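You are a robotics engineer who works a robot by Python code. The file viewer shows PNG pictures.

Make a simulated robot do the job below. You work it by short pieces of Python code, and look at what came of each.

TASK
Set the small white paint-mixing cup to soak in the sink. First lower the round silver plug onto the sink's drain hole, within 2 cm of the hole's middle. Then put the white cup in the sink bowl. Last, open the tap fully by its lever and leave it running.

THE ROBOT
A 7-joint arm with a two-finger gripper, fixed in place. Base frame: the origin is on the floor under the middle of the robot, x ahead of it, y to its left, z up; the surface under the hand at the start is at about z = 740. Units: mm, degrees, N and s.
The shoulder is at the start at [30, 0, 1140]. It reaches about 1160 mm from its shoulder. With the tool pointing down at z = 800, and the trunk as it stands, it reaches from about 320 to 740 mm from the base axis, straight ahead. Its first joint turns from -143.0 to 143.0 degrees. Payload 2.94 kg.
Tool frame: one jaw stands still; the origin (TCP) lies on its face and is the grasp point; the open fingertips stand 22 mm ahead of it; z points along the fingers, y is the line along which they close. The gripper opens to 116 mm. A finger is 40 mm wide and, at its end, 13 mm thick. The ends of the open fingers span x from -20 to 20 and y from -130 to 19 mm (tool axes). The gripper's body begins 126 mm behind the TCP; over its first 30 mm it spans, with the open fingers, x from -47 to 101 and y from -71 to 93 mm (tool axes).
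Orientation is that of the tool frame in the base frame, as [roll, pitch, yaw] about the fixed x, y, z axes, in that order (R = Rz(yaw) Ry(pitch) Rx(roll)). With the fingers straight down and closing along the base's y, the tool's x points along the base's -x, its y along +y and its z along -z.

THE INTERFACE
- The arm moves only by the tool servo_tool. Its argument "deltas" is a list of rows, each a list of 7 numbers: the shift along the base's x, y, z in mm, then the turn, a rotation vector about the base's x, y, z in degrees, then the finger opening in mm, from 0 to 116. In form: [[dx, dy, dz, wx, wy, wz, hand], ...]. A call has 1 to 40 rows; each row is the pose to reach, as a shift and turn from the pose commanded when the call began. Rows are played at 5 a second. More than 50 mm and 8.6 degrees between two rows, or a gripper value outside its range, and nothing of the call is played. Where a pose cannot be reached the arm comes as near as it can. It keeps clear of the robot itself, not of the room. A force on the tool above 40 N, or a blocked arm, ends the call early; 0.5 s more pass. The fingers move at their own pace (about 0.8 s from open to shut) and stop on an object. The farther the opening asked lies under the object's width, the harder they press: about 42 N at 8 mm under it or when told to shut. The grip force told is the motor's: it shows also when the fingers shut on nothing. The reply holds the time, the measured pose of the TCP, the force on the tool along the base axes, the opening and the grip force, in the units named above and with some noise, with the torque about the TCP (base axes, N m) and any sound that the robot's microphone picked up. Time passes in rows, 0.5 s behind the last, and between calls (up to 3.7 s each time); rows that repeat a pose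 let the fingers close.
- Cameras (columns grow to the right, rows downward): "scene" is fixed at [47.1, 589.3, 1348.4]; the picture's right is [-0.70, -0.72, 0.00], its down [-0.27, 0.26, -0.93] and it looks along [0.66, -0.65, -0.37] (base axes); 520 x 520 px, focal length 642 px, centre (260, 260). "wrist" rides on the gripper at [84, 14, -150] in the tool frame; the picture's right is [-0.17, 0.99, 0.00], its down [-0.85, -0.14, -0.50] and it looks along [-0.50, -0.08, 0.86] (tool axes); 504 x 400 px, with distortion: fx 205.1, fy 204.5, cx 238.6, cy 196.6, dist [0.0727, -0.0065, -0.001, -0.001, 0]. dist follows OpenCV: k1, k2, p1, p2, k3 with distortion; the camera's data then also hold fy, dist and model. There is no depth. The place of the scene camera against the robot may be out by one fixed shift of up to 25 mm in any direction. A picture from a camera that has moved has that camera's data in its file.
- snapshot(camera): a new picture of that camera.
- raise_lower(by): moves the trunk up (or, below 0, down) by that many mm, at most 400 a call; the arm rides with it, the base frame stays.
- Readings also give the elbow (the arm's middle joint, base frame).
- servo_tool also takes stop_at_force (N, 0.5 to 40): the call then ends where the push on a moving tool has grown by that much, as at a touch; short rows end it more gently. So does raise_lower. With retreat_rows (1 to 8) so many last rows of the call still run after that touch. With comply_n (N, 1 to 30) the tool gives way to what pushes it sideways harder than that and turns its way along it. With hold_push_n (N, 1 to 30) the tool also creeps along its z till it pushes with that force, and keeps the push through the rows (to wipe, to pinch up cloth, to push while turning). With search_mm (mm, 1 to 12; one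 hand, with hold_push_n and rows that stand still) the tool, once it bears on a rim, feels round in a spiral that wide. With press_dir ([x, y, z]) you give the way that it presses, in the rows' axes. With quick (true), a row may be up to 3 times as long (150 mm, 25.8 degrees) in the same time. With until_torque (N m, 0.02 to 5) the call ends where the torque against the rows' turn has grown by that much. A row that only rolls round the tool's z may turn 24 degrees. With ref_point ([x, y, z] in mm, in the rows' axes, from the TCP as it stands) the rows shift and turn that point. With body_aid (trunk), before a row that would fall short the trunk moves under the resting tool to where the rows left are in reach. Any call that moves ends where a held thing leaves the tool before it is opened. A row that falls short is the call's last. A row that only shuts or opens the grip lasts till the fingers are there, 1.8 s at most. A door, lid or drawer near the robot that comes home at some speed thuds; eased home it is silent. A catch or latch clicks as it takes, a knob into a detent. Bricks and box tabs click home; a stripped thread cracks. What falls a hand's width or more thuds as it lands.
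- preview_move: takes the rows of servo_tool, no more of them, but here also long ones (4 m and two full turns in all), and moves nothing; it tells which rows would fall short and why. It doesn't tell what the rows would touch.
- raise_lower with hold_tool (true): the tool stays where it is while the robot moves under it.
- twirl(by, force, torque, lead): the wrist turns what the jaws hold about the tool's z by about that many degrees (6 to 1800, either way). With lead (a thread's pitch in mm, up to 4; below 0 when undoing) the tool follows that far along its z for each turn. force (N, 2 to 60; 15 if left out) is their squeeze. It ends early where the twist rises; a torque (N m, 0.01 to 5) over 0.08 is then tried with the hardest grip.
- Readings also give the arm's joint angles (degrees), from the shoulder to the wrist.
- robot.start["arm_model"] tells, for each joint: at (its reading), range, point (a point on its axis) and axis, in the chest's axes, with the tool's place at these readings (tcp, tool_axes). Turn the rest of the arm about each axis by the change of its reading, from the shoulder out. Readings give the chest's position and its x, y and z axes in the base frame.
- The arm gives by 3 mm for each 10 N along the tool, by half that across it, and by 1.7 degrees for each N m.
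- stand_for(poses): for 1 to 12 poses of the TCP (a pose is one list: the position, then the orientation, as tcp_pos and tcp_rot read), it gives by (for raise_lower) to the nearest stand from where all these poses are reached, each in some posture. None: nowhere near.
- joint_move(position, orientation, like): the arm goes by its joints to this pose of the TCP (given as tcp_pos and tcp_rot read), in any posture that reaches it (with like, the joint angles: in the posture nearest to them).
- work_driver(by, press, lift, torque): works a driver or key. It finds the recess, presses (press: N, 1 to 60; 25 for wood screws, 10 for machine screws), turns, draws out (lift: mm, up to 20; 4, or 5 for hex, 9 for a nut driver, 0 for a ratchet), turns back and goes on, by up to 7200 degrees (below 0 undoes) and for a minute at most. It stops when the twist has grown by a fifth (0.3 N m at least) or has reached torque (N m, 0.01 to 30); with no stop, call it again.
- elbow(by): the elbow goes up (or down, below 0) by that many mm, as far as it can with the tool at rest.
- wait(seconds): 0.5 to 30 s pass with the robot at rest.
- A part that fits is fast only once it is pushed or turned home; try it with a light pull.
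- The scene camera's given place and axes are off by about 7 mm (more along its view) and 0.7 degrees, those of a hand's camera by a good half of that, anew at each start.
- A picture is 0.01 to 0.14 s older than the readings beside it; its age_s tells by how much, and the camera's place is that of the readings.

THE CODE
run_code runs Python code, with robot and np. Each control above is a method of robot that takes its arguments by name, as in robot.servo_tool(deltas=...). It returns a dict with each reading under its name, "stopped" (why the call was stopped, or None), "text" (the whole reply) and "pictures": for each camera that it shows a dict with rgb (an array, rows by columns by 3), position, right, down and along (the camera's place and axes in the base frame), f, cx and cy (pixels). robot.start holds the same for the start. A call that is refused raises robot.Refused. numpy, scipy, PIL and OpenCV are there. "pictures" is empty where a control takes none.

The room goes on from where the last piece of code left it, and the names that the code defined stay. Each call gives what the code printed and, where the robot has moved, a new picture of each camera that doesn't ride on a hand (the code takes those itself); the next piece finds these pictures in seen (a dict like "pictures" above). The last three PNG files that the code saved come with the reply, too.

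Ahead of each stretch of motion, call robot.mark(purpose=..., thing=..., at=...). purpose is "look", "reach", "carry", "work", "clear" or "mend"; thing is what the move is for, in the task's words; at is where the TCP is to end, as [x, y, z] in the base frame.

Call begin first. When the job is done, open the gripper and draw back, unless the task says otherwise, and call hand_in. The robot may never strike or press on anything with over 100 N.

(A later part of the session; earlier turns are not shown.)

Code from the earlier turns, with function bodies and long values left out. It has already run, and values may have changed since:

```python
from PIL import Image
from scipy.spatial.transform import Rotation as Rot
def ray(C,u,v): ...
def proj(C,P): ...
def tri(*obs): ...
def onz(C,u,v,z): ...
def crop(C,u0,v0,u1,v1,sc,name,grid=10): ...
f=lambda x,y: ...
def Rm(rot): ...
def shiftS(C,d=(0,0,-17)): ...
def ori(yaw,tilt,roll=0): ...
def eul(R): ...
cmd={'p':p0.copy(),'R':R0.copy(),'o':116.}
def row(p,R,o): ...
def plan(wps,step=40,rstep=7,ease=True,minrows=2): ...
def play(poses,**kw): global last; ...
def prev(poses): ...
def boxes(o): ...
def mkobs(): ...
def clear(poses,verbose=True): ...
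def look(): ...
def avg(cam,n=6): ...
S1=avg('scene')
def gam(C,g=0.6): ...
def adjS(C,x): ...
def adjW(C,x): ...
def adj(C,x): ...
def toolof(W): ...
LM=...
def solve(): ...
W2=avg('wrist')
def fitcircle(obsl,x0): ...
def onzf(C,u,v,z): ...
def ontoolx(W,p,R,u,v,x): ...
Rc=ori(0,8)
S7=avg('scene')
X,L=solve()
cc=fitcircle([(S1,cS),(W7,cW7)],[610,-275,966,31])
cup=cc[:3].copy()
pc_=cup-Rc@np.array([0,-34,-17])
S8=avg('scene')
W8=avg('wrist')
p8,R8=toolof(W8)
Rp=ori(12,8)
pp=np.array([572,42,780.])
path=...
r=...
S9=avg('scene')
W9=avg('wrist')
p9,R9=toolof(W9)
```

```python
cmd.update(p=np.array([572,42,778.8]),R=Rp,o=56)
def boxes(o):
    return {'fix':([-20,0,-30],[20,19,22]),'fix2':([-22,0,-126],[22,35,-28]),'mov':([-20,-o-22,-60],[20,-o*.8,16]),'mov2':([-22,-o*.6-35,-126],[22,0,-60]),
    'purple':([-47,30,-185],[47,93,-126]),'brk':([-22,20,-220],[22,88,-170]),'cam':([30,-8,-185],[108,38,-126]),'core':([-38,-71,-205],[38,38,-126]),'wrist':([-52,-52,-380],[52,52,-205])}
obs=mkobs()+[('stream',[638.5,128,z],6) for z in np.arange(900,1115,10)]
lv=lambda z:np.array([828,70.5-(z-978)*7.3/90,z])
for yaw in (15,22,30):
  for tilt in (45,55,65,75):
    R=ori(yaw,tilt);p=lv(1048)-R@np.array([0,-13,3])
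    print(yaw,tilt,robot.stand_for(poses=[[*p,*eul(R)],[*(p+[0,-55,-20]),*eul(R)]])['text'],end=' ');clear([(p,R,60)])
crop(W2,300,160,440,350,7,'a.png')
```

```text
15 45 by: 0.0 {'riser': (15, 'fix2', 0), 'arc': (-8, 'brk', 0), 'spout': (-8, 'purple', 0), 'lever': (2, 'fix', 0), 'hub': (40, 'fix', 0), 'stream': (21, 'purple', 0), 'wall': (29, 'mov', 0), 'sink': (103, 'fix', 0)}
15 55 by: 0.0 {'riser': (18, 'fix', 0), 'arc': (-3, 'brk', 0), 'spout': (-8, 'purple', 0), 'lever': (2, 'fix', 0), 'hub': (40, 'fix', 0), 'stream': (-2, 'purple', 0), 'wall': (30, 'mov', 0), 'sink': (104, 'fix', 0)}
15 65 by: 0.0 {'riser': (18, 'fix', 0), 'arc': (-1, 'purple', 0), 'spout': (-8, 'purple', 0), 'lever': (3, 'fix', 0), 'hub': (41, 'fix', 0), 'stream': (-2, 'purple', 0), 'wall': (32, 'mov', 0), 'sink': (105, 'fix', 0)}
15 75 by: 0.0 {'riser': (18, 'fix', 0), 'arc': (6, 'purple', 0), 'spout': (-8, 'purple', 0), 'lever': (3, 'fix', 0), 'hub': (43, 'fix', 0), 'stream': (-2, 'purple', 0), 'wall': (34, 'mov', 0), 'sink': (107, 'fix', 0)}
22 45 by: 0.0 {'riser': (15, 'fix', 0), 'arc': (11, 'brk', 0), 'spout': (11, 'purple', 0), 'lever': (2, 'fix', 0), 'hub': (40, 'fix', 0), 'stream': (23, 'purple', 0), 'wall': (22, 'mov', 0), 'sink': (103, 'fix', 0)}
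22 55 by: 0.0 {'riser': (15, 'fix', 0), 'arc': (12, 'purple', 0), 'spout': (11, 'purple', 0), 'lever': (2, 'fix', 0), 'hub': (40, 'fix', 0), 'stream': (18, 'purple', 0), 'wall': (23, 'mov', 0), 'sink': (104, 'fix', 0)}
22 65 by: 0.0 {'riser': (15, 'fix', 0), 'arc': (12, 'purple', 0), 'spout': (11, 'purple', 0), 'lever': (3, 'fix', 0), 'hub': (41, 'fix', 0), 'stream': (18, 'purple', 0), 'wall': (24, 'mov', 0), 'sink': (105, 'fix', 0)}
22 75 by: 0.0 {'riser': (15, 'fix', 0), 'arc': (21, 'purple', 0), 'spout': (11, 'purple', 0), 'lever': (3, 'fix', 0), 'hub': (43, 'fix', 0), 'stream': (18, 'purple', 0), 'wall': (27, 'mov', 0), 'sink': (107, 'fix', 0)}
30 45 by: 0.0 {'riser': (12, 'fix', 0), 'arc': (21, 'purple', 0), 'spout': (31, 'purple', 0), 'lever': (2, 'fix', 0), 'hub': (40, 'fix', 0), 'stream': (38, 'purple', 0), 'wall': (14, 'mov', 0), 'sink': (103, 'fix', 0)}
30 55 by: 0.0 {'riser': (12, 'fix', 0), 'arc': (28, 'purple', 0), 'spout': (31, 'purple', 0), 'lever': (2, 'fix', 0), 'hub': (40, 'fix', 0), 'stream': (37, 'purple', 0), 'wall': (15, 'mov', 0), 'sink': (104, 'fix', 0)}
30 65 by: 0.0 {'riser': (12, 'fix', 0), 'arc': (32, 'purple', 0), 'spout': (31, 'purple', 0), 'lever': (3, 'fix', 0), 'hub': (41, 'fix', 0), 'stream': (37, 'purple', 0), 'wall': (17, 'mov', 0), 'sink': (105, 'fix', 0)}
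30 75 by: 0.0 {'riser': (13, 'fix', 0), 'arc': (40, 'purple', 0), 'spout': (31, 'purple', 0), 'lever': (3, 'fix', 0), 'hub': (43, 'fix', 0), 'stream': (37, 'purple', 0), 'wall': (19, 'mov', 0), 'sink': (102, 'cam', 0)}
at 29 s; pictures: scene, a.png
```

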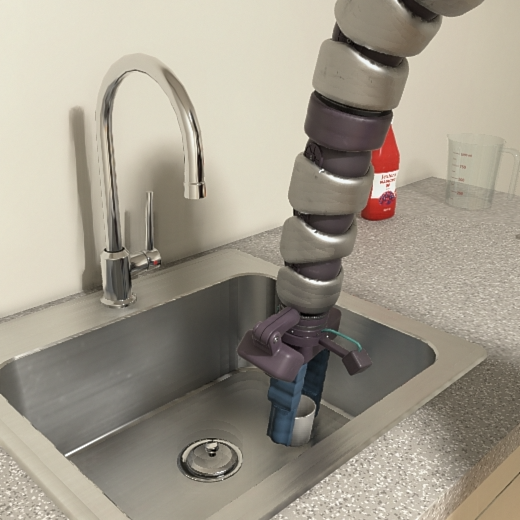

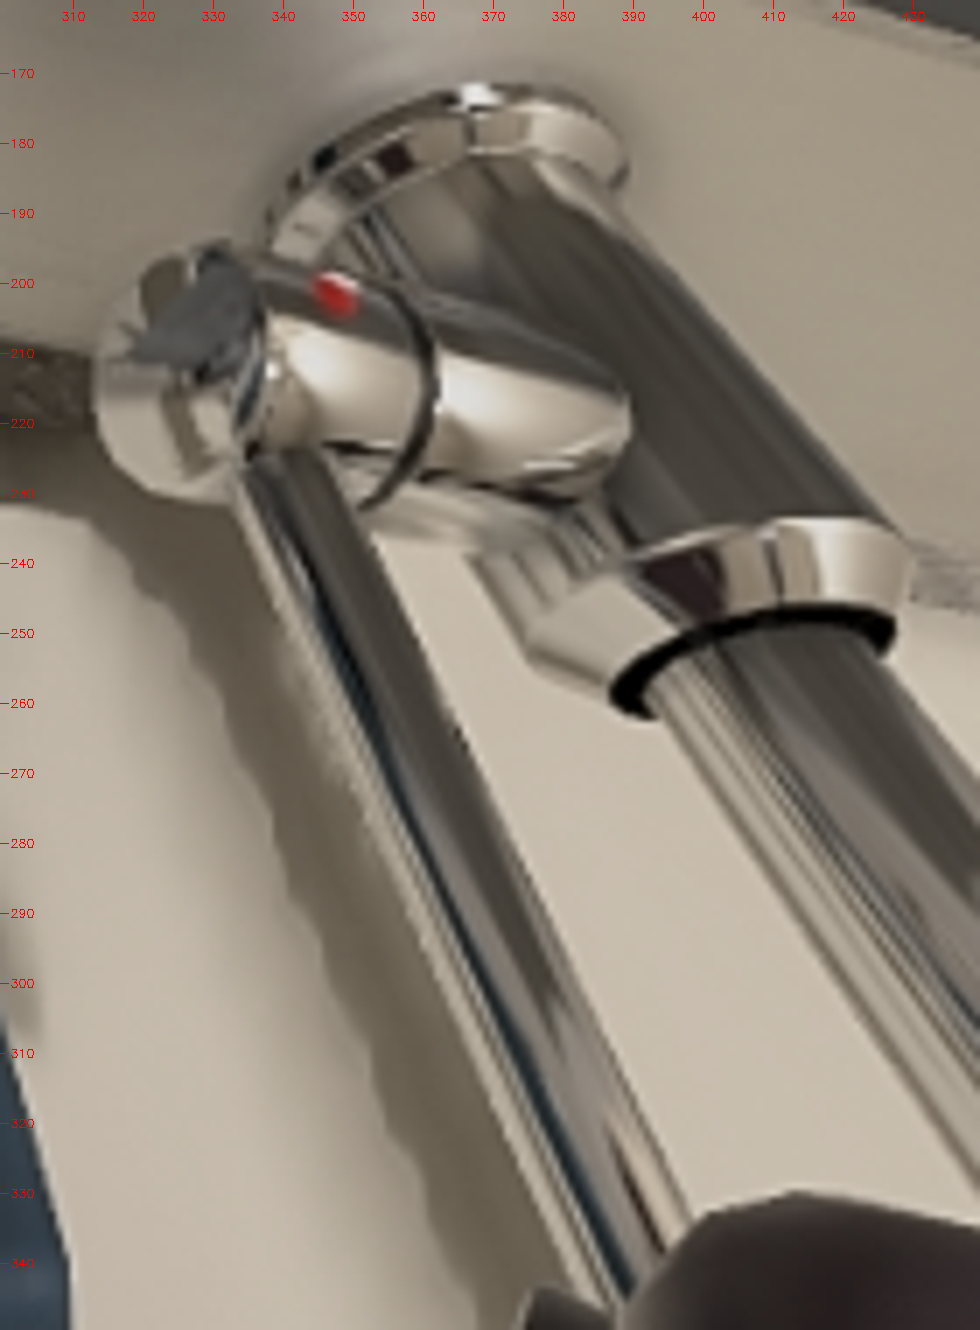

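```python
Rl=ori(28,65)
pl=lv(1043)-Rl@np.array([18,-13,7]);print(pl)
prel=pl-Rl[:,2]*35
sv=dict(cmd);cmd['o']=76
path=plan([([566,45,835],ori(13,10),76),([610,5,960],ori(21,33),62),([705,15,1058],ori(27,58),48),(prel,Rl,44)],step=44,rstep=7.5)
cmd.update(sv)
obs=mkobs();clear(path);prev(path+[(pl,Rl,44)]);clear([(pl,Rl,44)])
for q in path: print(q[0].round(),eul(q[1]),round(q[2]))
```

```text
[ 823.01200972   77.29902696 1062.271868  ]
{'riser': (28, 'fix', 13), 'arc': (26, 'purple', 13), 'spout': (26, 'purple', 13), 'lever': (9, 'fix', 13), 'hub': (72, 'fix', 13), 'wall': (51, 'mov', 13), 'sink': (29, 'fix', 0)}
15 every row is in reach
{'riser': (12, 'fix', 0), 'arc': (26, 'purple', 0), 'spout': (26, 'purple', 0), 'lever': (4, 'fix', 0), 'hub': (54, 'fix', 0), 'wall': (23, 'mov', 0), 'sink': (118, 'fix', 0)}
[569.  44. 796.] [-180.0, 8.23, -167.82] 76
[566.  45. 826.] [-180.0, 9.53, -167.22] 76
[569.  41. 861.] [179.94, 12.49, -165.98] 75
[578.  28. 894.] [179.83, 18.2, -163.88] 72
[592.  13. 926.] [179.85, 25.25, -161.45] 67
[608.   5. 956.] [179.98, 32.09, -159.26] 63
[625.   5. 984.] [-180.0, 38.47, -157.54] 59
[ 646.    7. 1012.] [179.94, 45.37, -155.83] 55
[ 671.   10. 1037.] [179.94, 51.87, -154.29] 51
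[ 698.   14. 1055.] [179.99, 56.98, -153.18] 49
[ 726.   21. 1065.] [-179.98, 60.39, -152.62] 47
[ 757.   38. 1073.] [-179.94, 63.13, -152.18] 45
[ 783.   55. 1077.] [-179.96, 64.56, -152.01] 44
[ 795.   62. 1077.] [180.0, 65.0, -152.0] 44
at 29 s; pictures: scene
```

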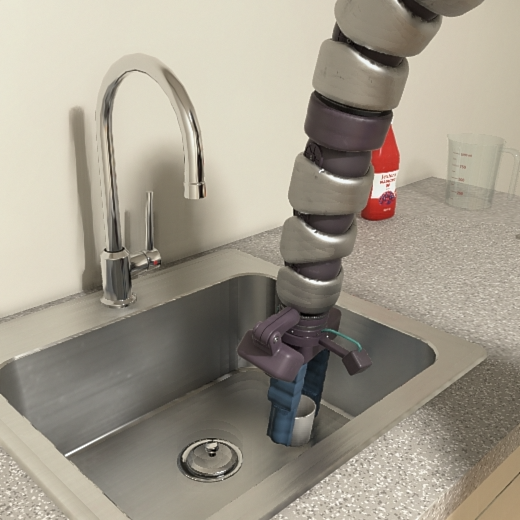

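```python
pl=lv(1038)-Rl@np.array([18,-13,7]);prel=pl-Rl[:,2]*38
robot.mark(purpose='clear',thing='small white paint-mixing cup',at=cmd['p'].round().tolist())
r=play([(cmd['p'],Rp,76)])
robot.mark(purpose='reach',thing='tap lever',at=pl.round().tolist())
path=plan([([565,46,835],ori(13,10),76),([610,5,960],ori(21,33),62),([705,13,1053],ori(27,58),48),(prel,Rl,44)],step=44,rstep=7.5)
r=play(path)
S10=avg('scene');W10=avg('wrist');p10,R10=toolof(W10);print(cmd['p'],p10,eul(R10))
crop(gam(S10,.8),80,100,300,320,6,'b.png');Image.fromarray(W10['rgb']).resize((1512,1200),Image.LANCZOS).save('w.png')
print(proj(adj(W10,X),[L['ltip'],L['red']])*3+1)
```

```text
time: 29.3
tcp_pos: [571.5, 41.6, 777.1]
tcp_rot: [179.7, 7.9, -168.2]
wrist_force: [0.4, 0.5, 0.9]
mean force: [0.11, -0.06, 0.24]
moment: [0.0, -0.01, 0.04]
opening: 75.4
grip_force: 0.1
joint angles: [-2.1, 24.3, -1.5, 23.0, 16.4, 2.3, -23.0]
elbow: [472.1, 28.0, 1295.6]
joints allow a turn about the tool's z of: [210.0, -180.0]
trunk travel left (down, up): [-319.0, 171.0]
chest position: [2.0, 1.0, 1225.0]
chest axes: [[1.0, 0.0, -0.0021], [0.0, 1.0, -0.0001], [0.0021, 0.0001, 1.0]]
time: 32.7
tcp_pos: [790.7, 60.5, 1074.5]
tcp_rot: [179.7, 65.0, -152.3]
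wrist_force: [-0.2, -0.3, 0.3]
moment: [0.03, -0.06, -0.03]
opening: 44.4
grip_force: 0.0
joint angles: [-10.7, 18.2, 24.3, 23.2, -74.7, -11.1, 13.8]
elbow: [412.4, -107.5, 1382.5]
joints allow a turn about the tool's z of: [160.0, -200.0]
trunk travel left (down, up): [-319.0, 171.0]
chest position: [2.0, 0.5, 1225.0]
chest axes: [[1.0, -0.0001, -0.0021], [0.0001, 1.0, 0.0003], [0.0021, -0.0003, 1.0]]
[ 792.60356312   61.53612465 1073.33136194] [ 791.41315093   61.38317756 1070.7907807 ] [179.55, 64.85, -152.34]
[[672.04241807 576.00518296]
 [658.66728613 210.70524868]]
at 33 s; pictures: scene, b.png, w.png
```

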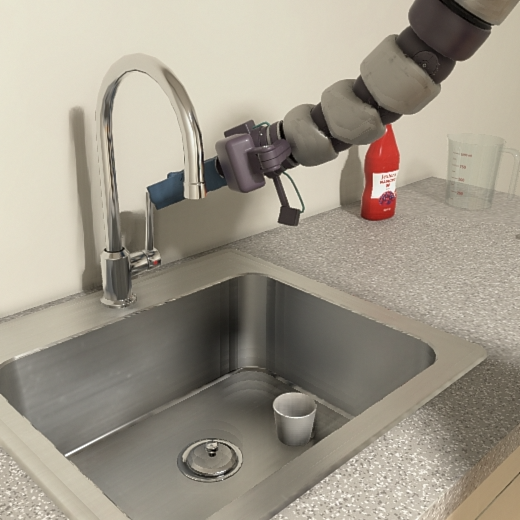

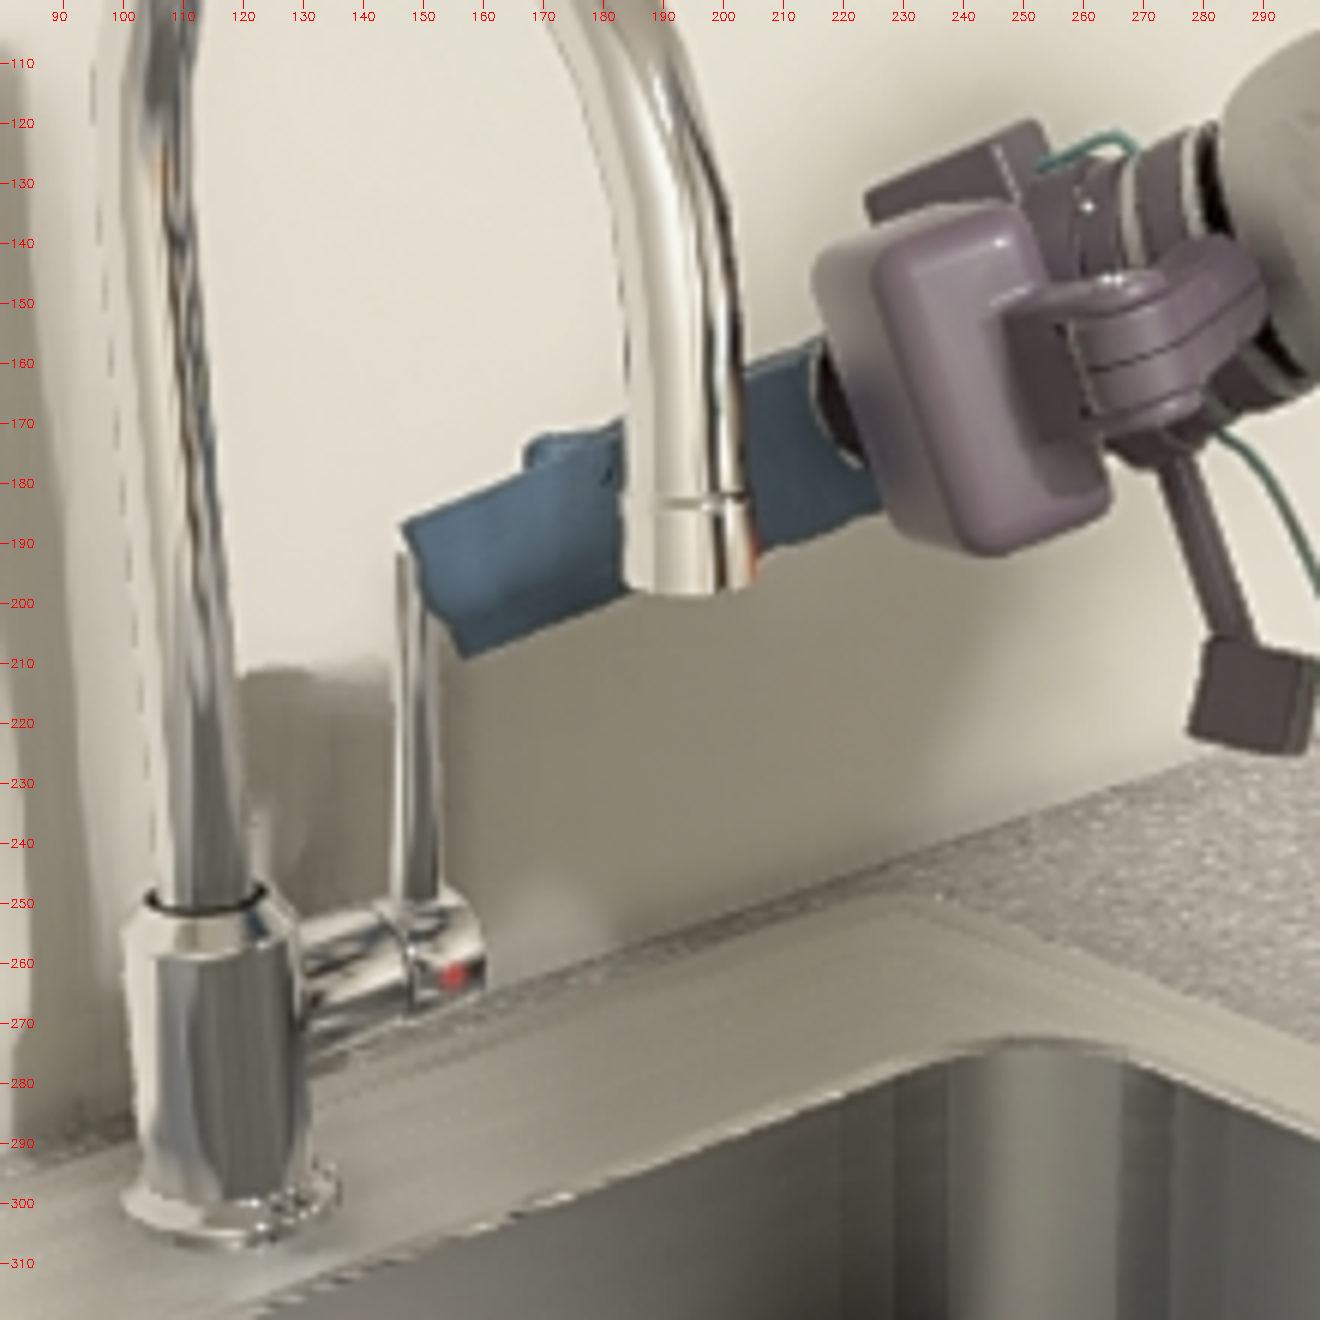

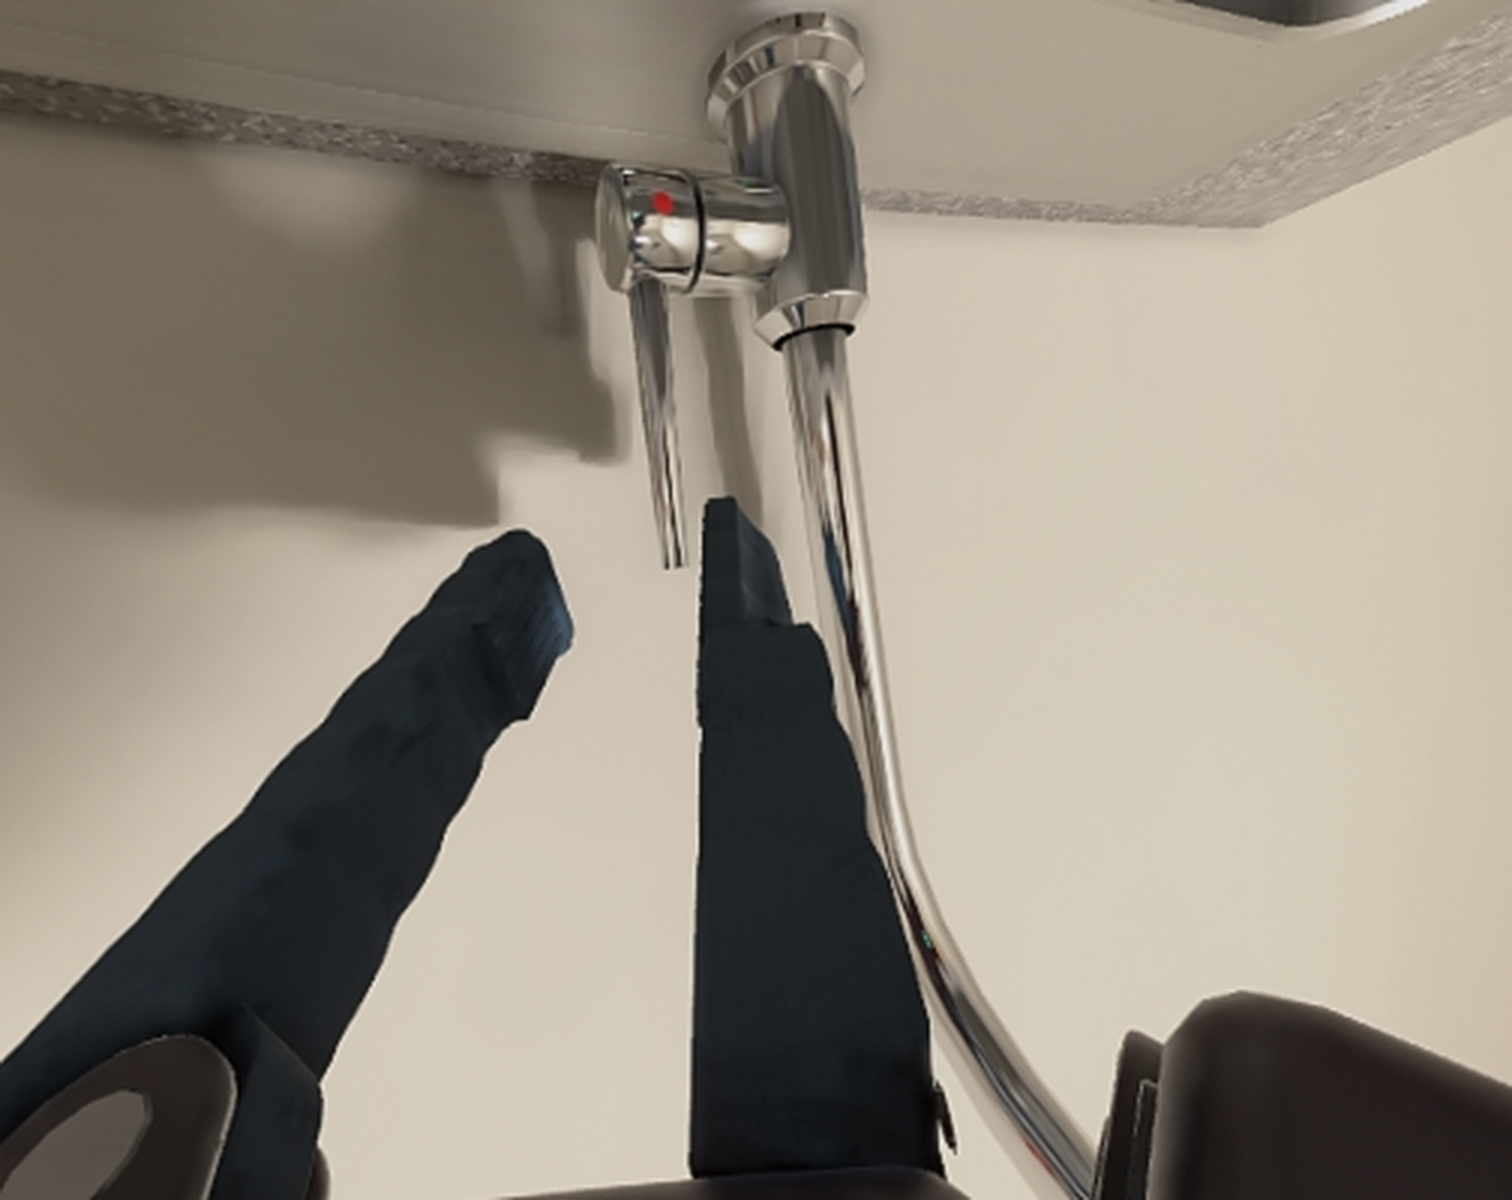

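```python
r=play(plan([(pl+[1,-2,0],Rl,44)],step=20,ease=False))
piv=np.array([828,72,963.])
ct=np.array([18,-5.,7])   # lever axis in the tool frame when it touches the fixed finger
def arcpose(th,R=Rl,rad_z=1038):
    c=piv+Rot.from_euler('x',th,degrees=True).apply(lv(rad_z)-piv)
    return c-R@ct
print(arcpose(0),arcpose(10),arcpose(30))
robot.mark(purpose='work',thing='tap lever',at=arcpose(30).round().tolist())
r=play([(arcpose(t),Rl,44) for t in np.arange(-2,10.1,1.5)],stop_at_force=7)
S11=avg('scene');W11=avg('wrist');p11,R11=toolof(W11);print(cmd['p'],p11,eul(R11))
crop(gam(S11,.8),80,100,300,320,6,'b.png');Image.fromarray(W11['rgb']).resize((1512,1200),Image.LANCZOS).save('w.png')
```

```text
time: 33.7
tcp_pos: [822.0, 74.5, 1057.2]
tcp_rot: [179.9, 65.1, -152.3]
wrist_force: [-0.1, -0.2, -0.4]
moment: [0.0, 0.01, 0.0]
opening: 44.4
grip_force: 0.0
joint angles: [-12.8, 20.3, 21.3, 21.1, -72.4, -11.8, 20.8]
elbow: [442.7, -78.9, 1368.1]
joints allow a turn about the tool's z of: [150.0, -210.0]
trunk travel left (down, up): [-319.0, 171.0]
chest position: [2.1, 0.6, 1225.0]
chest axes: [[1.0, 0.0, -0.0022], [0.0, 1.0, 0.0002], [0.0022, -0.0002, 1.0]]
[ 826.76778222   70.64100177 1057.271868  ] [ 826.76778222   57.71411242 1055.02688941] [ 826.76778222   33.99397337 1044.04043995]
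time: 35.2
tcp_pos: [825.7, 72.3, 1057.5]
tcp_rot: [179.5, 65.1, -152.4]
wrist_force: [-0.6, 3.1, -1.3]
moment: [0.01, 0.04, -0.02]
opening: 44.4
grip_force: 0.0
joint angles: [-11.8, 20.5, 20.2, 20.9, -72.8, -12.0, 22.7]
elbow: [443.0, -80.9, 1367.9]
joints allow a turn about the tool's z of: [150.0, -210.0]
trunk travel left (down, up): [-319.0, 171.0]
chest position: [2.0, 1.0, 1225.0]
chest axes: [[1.0, -0.0002, -0.0021], [0.0002, 1.0, -0.0002], [0.0021, 0.0002, 1.0]]
stopped in row 5: the force on the tool changed by as much as was asked; the commanded pose now lies on the row's line, as far along as the tool got
[ 825.7   72.3 1057.5] [ 826.33750844   70.10772418 1056.86288274] [179.61, 64.91, -152.39]
at 35 s; pictures: scene, b.png, w.png
```

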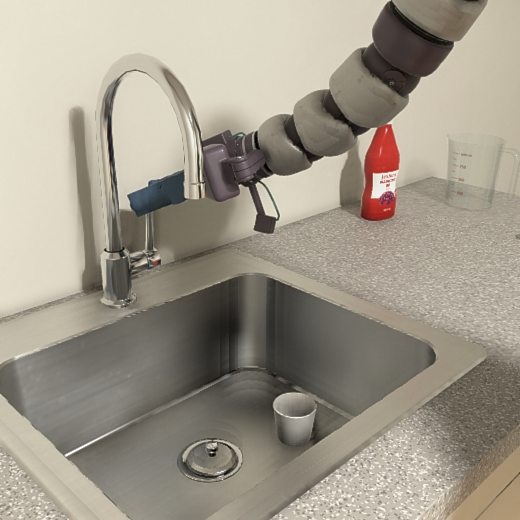

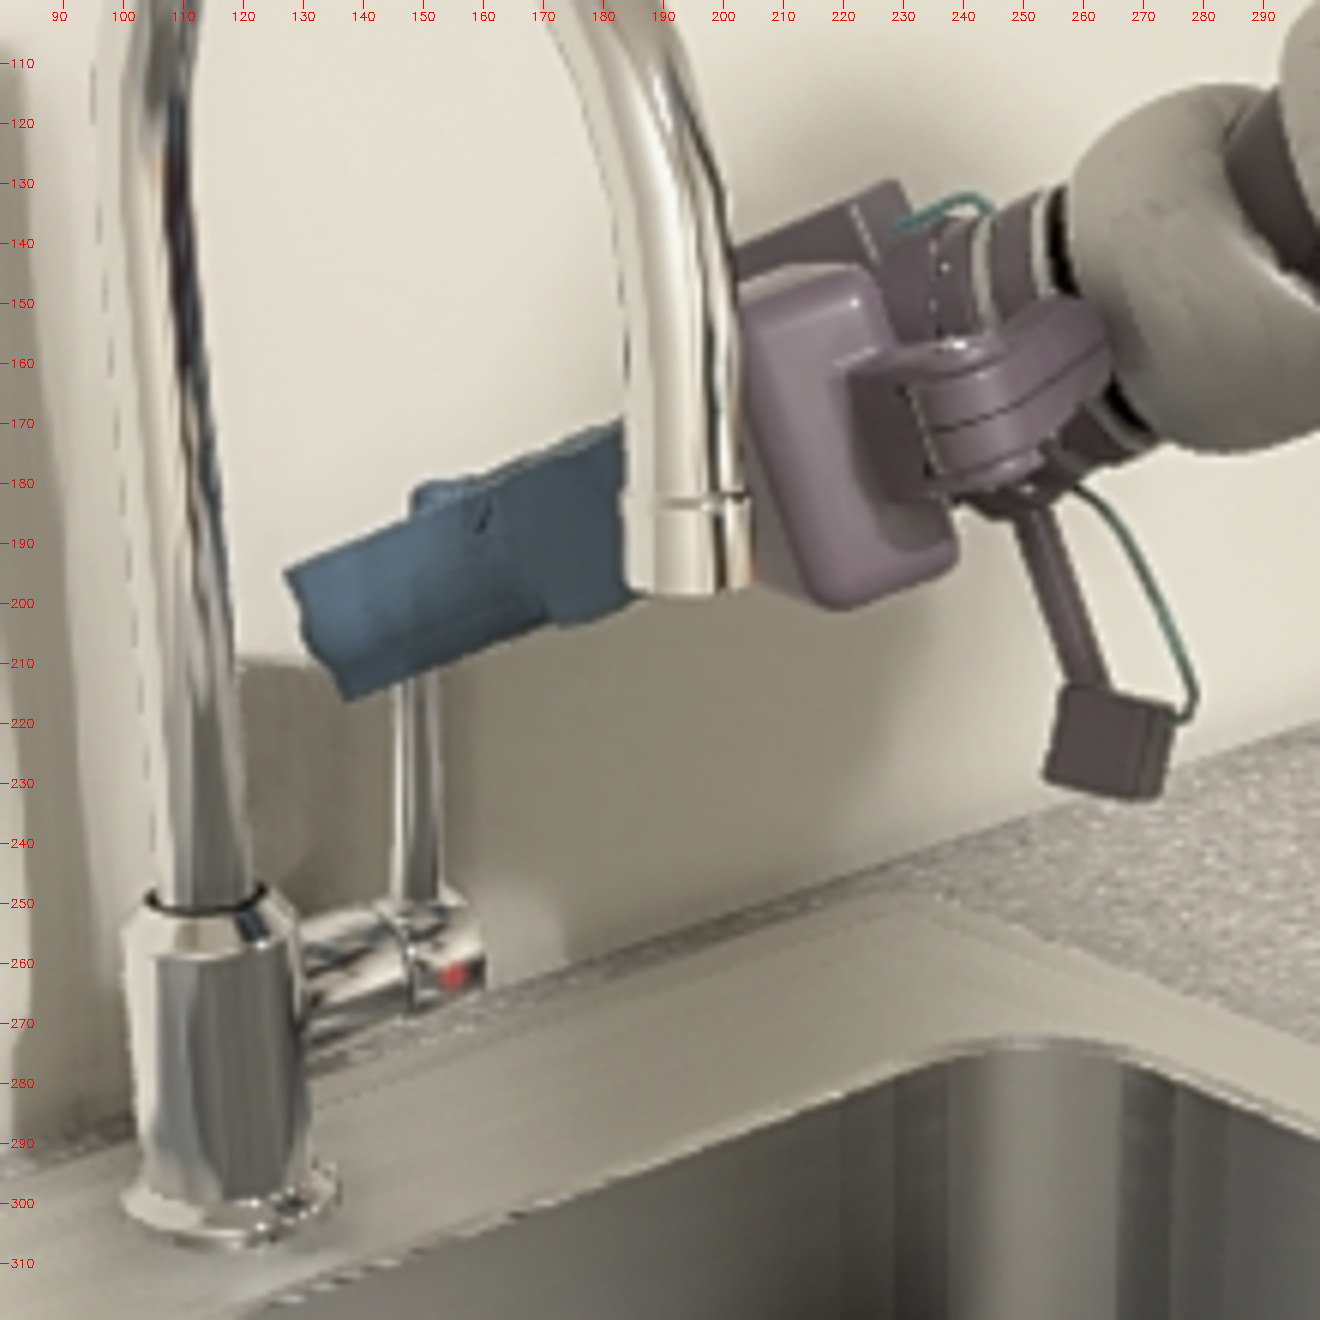

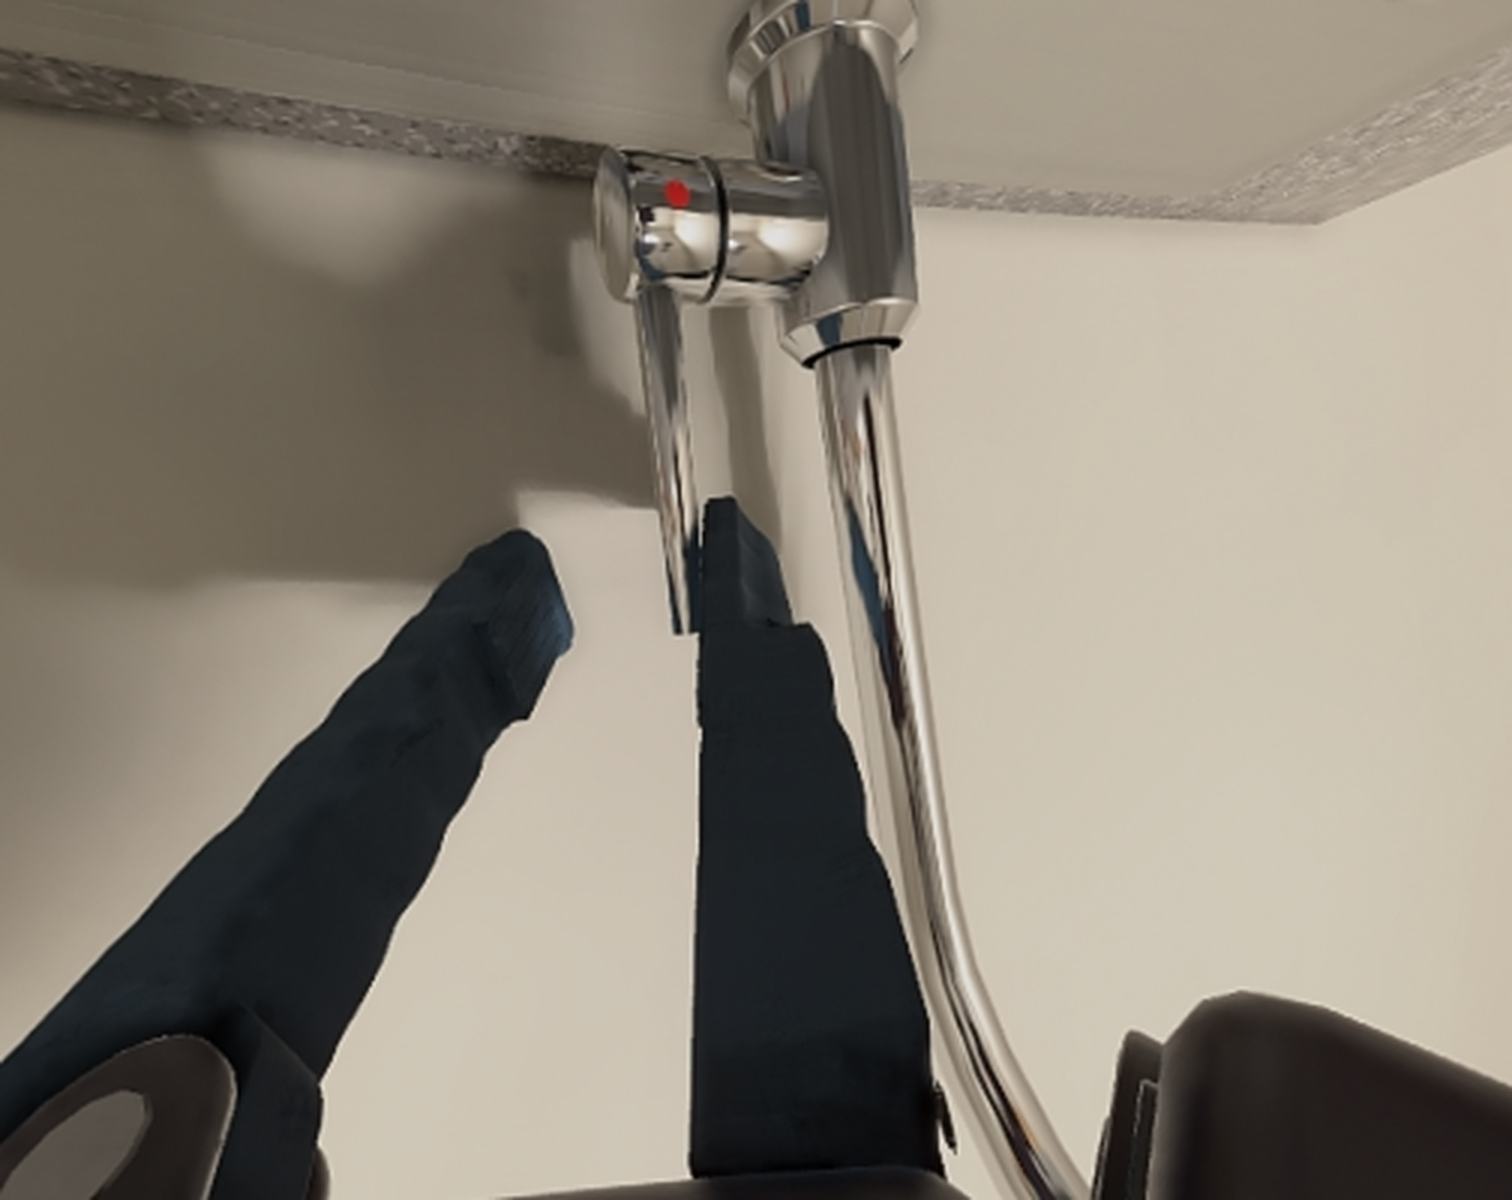

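```python
ims=[]
for C in (S1,S7,S10,S11):
    ims.append(np.array(Image.fromarray(C['rgb'][205:275,138:165]).resize((27*14,70*14),Image.BICUBIC)))
Image.fromarray(np.hstack(ims)).save('a.png')
for C in (S7,S10,S11):
    print(C['rgb'][218:224,142:157].mean((0,2)).round())
crop(W11,185,35,315,165,10,'b.png')
Wa=adj(W11,X);print(proj(Wa,[L['ltip'],L['red']])*3+1)
```

```text
[203. 204. 205. 187. 178. 117. 137.  82.  74.  97.  95. 193. 204. 200.
 200.]
[103. 103. 101. 116. 185. 122. 136.  81.  73. 111. 124.  94.  84.  89.
  91.]
[ 94.  94.  91. 112. 170. 112. 126.  75.  70. 108. 121.  91.  80.  84.
  87.]
[[694.35039181 630.1780909 ]
 [682.04533378 189.23636932]]
at 35 s; pictures: a.png, b.png
```

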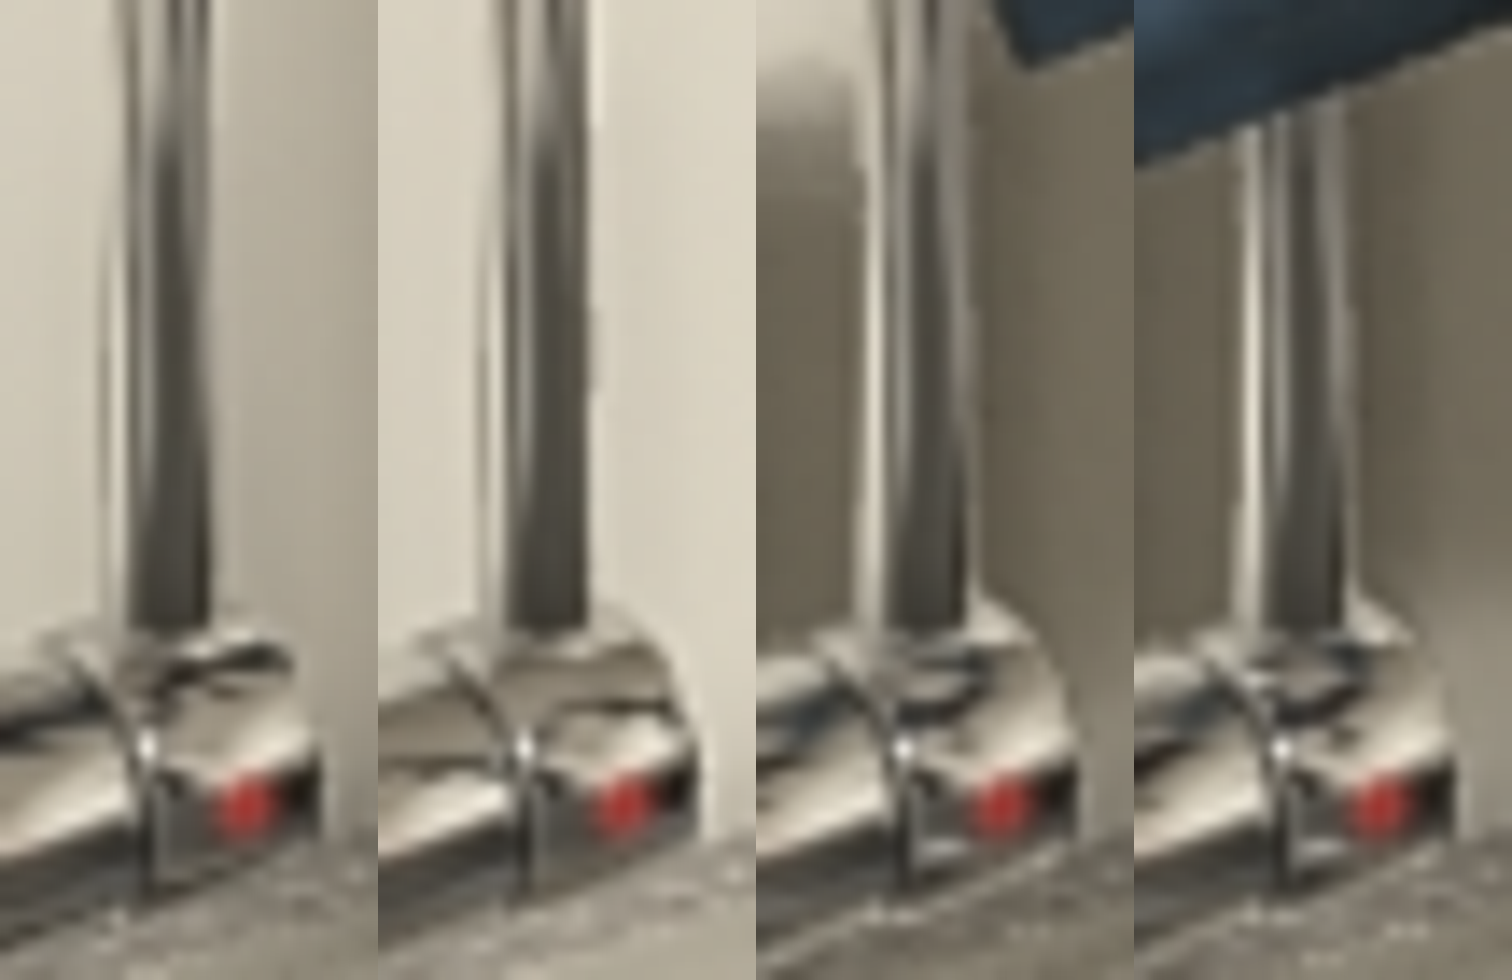

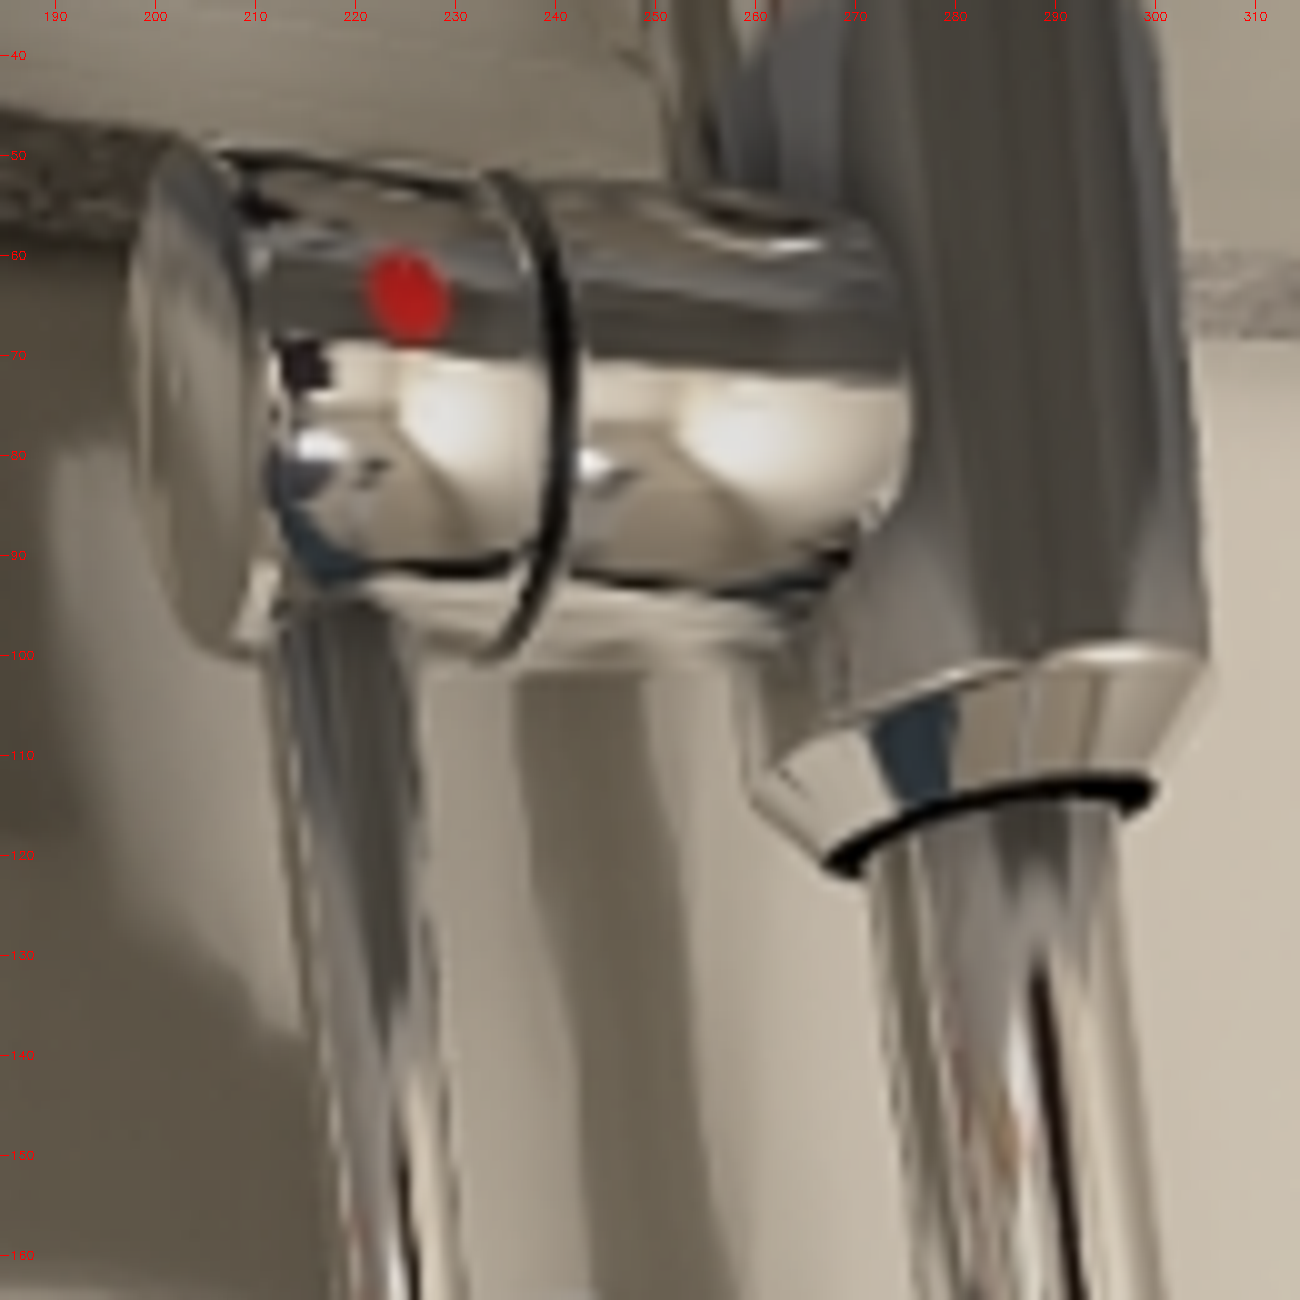

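```python
cmd.update(p=np.array([826.7,70.0,1057.2]),R=Rl,o=44)
LM['ltip']+=[(W10,*f(676,568))];LM['red']+=[(W10,*f(663,202)),(W11,225.2,64.3),(W2,347.3,201.6)]
X,L=solve()
piv=np.array([828.3,71,962.])
l0=lv(1068)-lv(978);l0/=np.linalg.norm(l0)
gt=np.array([10,-4.7,-2.])
def leverpose(th):
    Q=Rot.from_euler('y',-th,degrees=True)
    c=piv+Q.apply(lv(1046)-piv);l=Q.apply(l0)
    z=ori(28,min(65+0.5*th,86))[:,2]
    y=np.cross(l,z);y/=np.linalg.norm(y);R=np.c_[np.cross(y,z),y,z]
    return c-R@gt,R
obs=[o for o in mkobs() if o[0]!='lever']+[('stream',[638.5,128,z],6) for z in np.arange(800,1115,10)]
for th in (0,15,30,45,60,75,90):
    p,R=leverpose(th);print(th,p.round(1),R[:,1].round(2),(R.T@Rot.from_euler('y',-th,degrees=True).apply(l0)).round(2),end=' ');clear([(p,R,9)])
prev([(*leverpose(t),9) for t in range(0,91,5)])
```

```text
cost 30.06586834762227 S [ 15.09  -4.01 -11.34   0.27   0.82   0.  ] W [-0.95 -2.65  2.71 -0.    0.46 -0.26] finger [17.5  8.5 21.6  0.3]
knob [846.2 -31.7 936.1] [1.2 1.  1.4]
disc [846.  -32.4 918.1] [1.2 1.  1.4]
ltip [ 828.7   64.4 1066.3] [0.9 1.  0.7]
red [811.6  71.  961.9] [0.8 1.  0.7]
collar [828.7 129.9 995.1] [1.  1.2 1. ]
drain [622.1 130.2 737.2] [3.  2.8 3.8]
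spout [ 639.2  127.7 1132.6] [1.9 1.9 1.5]
0 [ 831.6   71.3 1054.5] [-0.44  0.9   0.07] [-0.89  0.   -0.46] {'riser': (22, 'fix', 0), 'arc': (39, 'purple', 0), 'spout': (35, 'purple', 0), 'hub': (47, 'fix', 0), 'stream': (38, 'purple', 0), 'wall': (31, 'mov', 0), 'sink': (110, 'fix', 0)}
15 [ 808.    71.9 1051.7] [-0.48  0.87 -0.06] [-0.84  0.   -0.54] {'riser': (16, 'fix', 0), 'arc': (30, 'purple', 0), 'spout': (21, 'purple', 0), 'hub': (45, 'fix', 0), 'stream': (29, 'purple', 0), 'wall': (56, 'mov', 0), 'sink': (108, 'fix', 0)}
30 [ 786.    72.5 1042.9] [-0.49  0.85 -0.2 ] [-0.78 -0.   -0.62] {'riser': (28, 'fix', 0), 'arc': (60, 'purple', 0), 'spout': (23, 'purple', 0), 'hub': (44, 'fix', 0), 'stream': (17, 'purple', 0), 'wall': (81, 'mov', 0), 'sink': (80, 'cam', 0)}
45 [ 767.1   73.3 1028.6] [-0.46  0.81 -0.37] [-0.71  0.   -0.71] {'riser': (38, 'fix', 0), 'arc': (101, 'purple', 0), 'spout': (64, 'purple', 0), 'hub': (43, 'fix', 0), 'stream': (32, 'purple', 0), 'wall': (99, 'mov', 0), 'sink': (54, 'cam', 0)}
60 [ 752.9   74.7 1008.7] [-0.41  0.68 -0.6 ] [-0.55 -0.   -0.83] {'riser': (47, 'fix', 0), 'arc': (129, 'purple', 0), 'spout': (93, 'purple', 0), 'hub': (42, 'fix', 0), 'stream': (45, 'purple', 0), 'wall': (113, 'mov', 0), 'sink': (36, 'cam', 0)}
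75 [743.7  75.7 983.7] [-0.27  0.37 -0.89] [-0.43 -0.   -0.9 ] {'riser': (54, 'fix', 0), 'arc': (127, 'core', 0), 'spout': (104, 'core', 0), 'hub': (43, 'fix', 0), 'stream': (54, 'fix2', 0), 'wall': (123, 'mov', 0), 'sink': (22, 'cam', 0)}
90 [741.4  73.8 955.3] [ 0.01 -0.17 -0.98] [-0.4  -0.   -0.92] {'riser': (57, 'fix', 0), 'arc': (139, 'core', 0), 'spout': (103, 'core', 0), 'hub': (44, 'fix', 0), 'stream': (62, 'mov2', 0), 'wall': (126, 'fix', 0), 'sink': (5, 'wrist', 0)}
19 every row is in reach
at 35 s; pictures: scene
```

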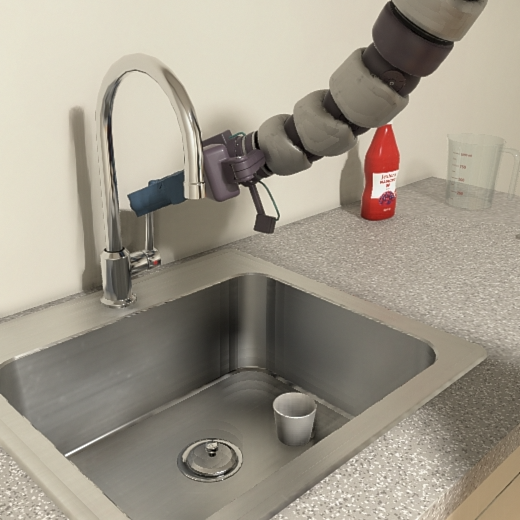

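```python
gt=np.array([10,-5.2,-2.])
def leverpose(th):
    Q=Rot.from_euler('y',-th,degrees=True)
    c=piv+Q.apply(lv(1046)-piv);l=Q.apply(l0)
    z=ori(min(28+0.2*th,32),min(65+0.6*th,86))[:,2]
    y=np.cross(l,z);y/=np.linalg.norm(y);R=np.c_[np.cross(y,z),y,z]
    return c-R@gt,R
p,R=leverpose(0)
robot.mark(purpose='reach',thing='tap lever',at=p.round().tolist())
r=play([(p,R,22),(p,R,3)])
S12=avg('scene');W12=avg('wrist');p12,R12=toolof(W12);print(cmd['p'],p12,eul(R12))
crop(gam(S12,.8),80,100,300,320,6,'b.png');crop(gam(W12,.55),150,115,280,245,10,'a.png')
```

```text
time: 35.9
tcp_pos: [829.1, 72.9, 1053.9]
tcp_rot: [171.8, 64.9, -161.6]
wrist_force: [-6.7, 0.4, 2.3]
moment: [-0.39, -0.12, -0.07]
opening: 10.8
grip_force: 30.6
joint angles: [-12.4, 20.8, 20.0, 20.6, -71.1, -12.0, 26.1]
elbow: [446.4, -72.2, 1364.8]
joints allow a turn about the tool's z of: [140.0, -220.0]
trunk travel left (down, up): [-319.0, 171.0]
chest position: [1.7, -0.3, 1224.2]
chest axes: [[1.0, 0.0, -0.0013], [0.0, 1.0, -0.0001], [0.0013, 0.0001, 1.0]]
[ 831.41860261   71.76433917 1054.56657362] [ 830.89177936   72.35189168 1053.3030342 ] [171.79, 64.81, -161.59]
at 36 s; pictures: scene, b.png, a.png
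```

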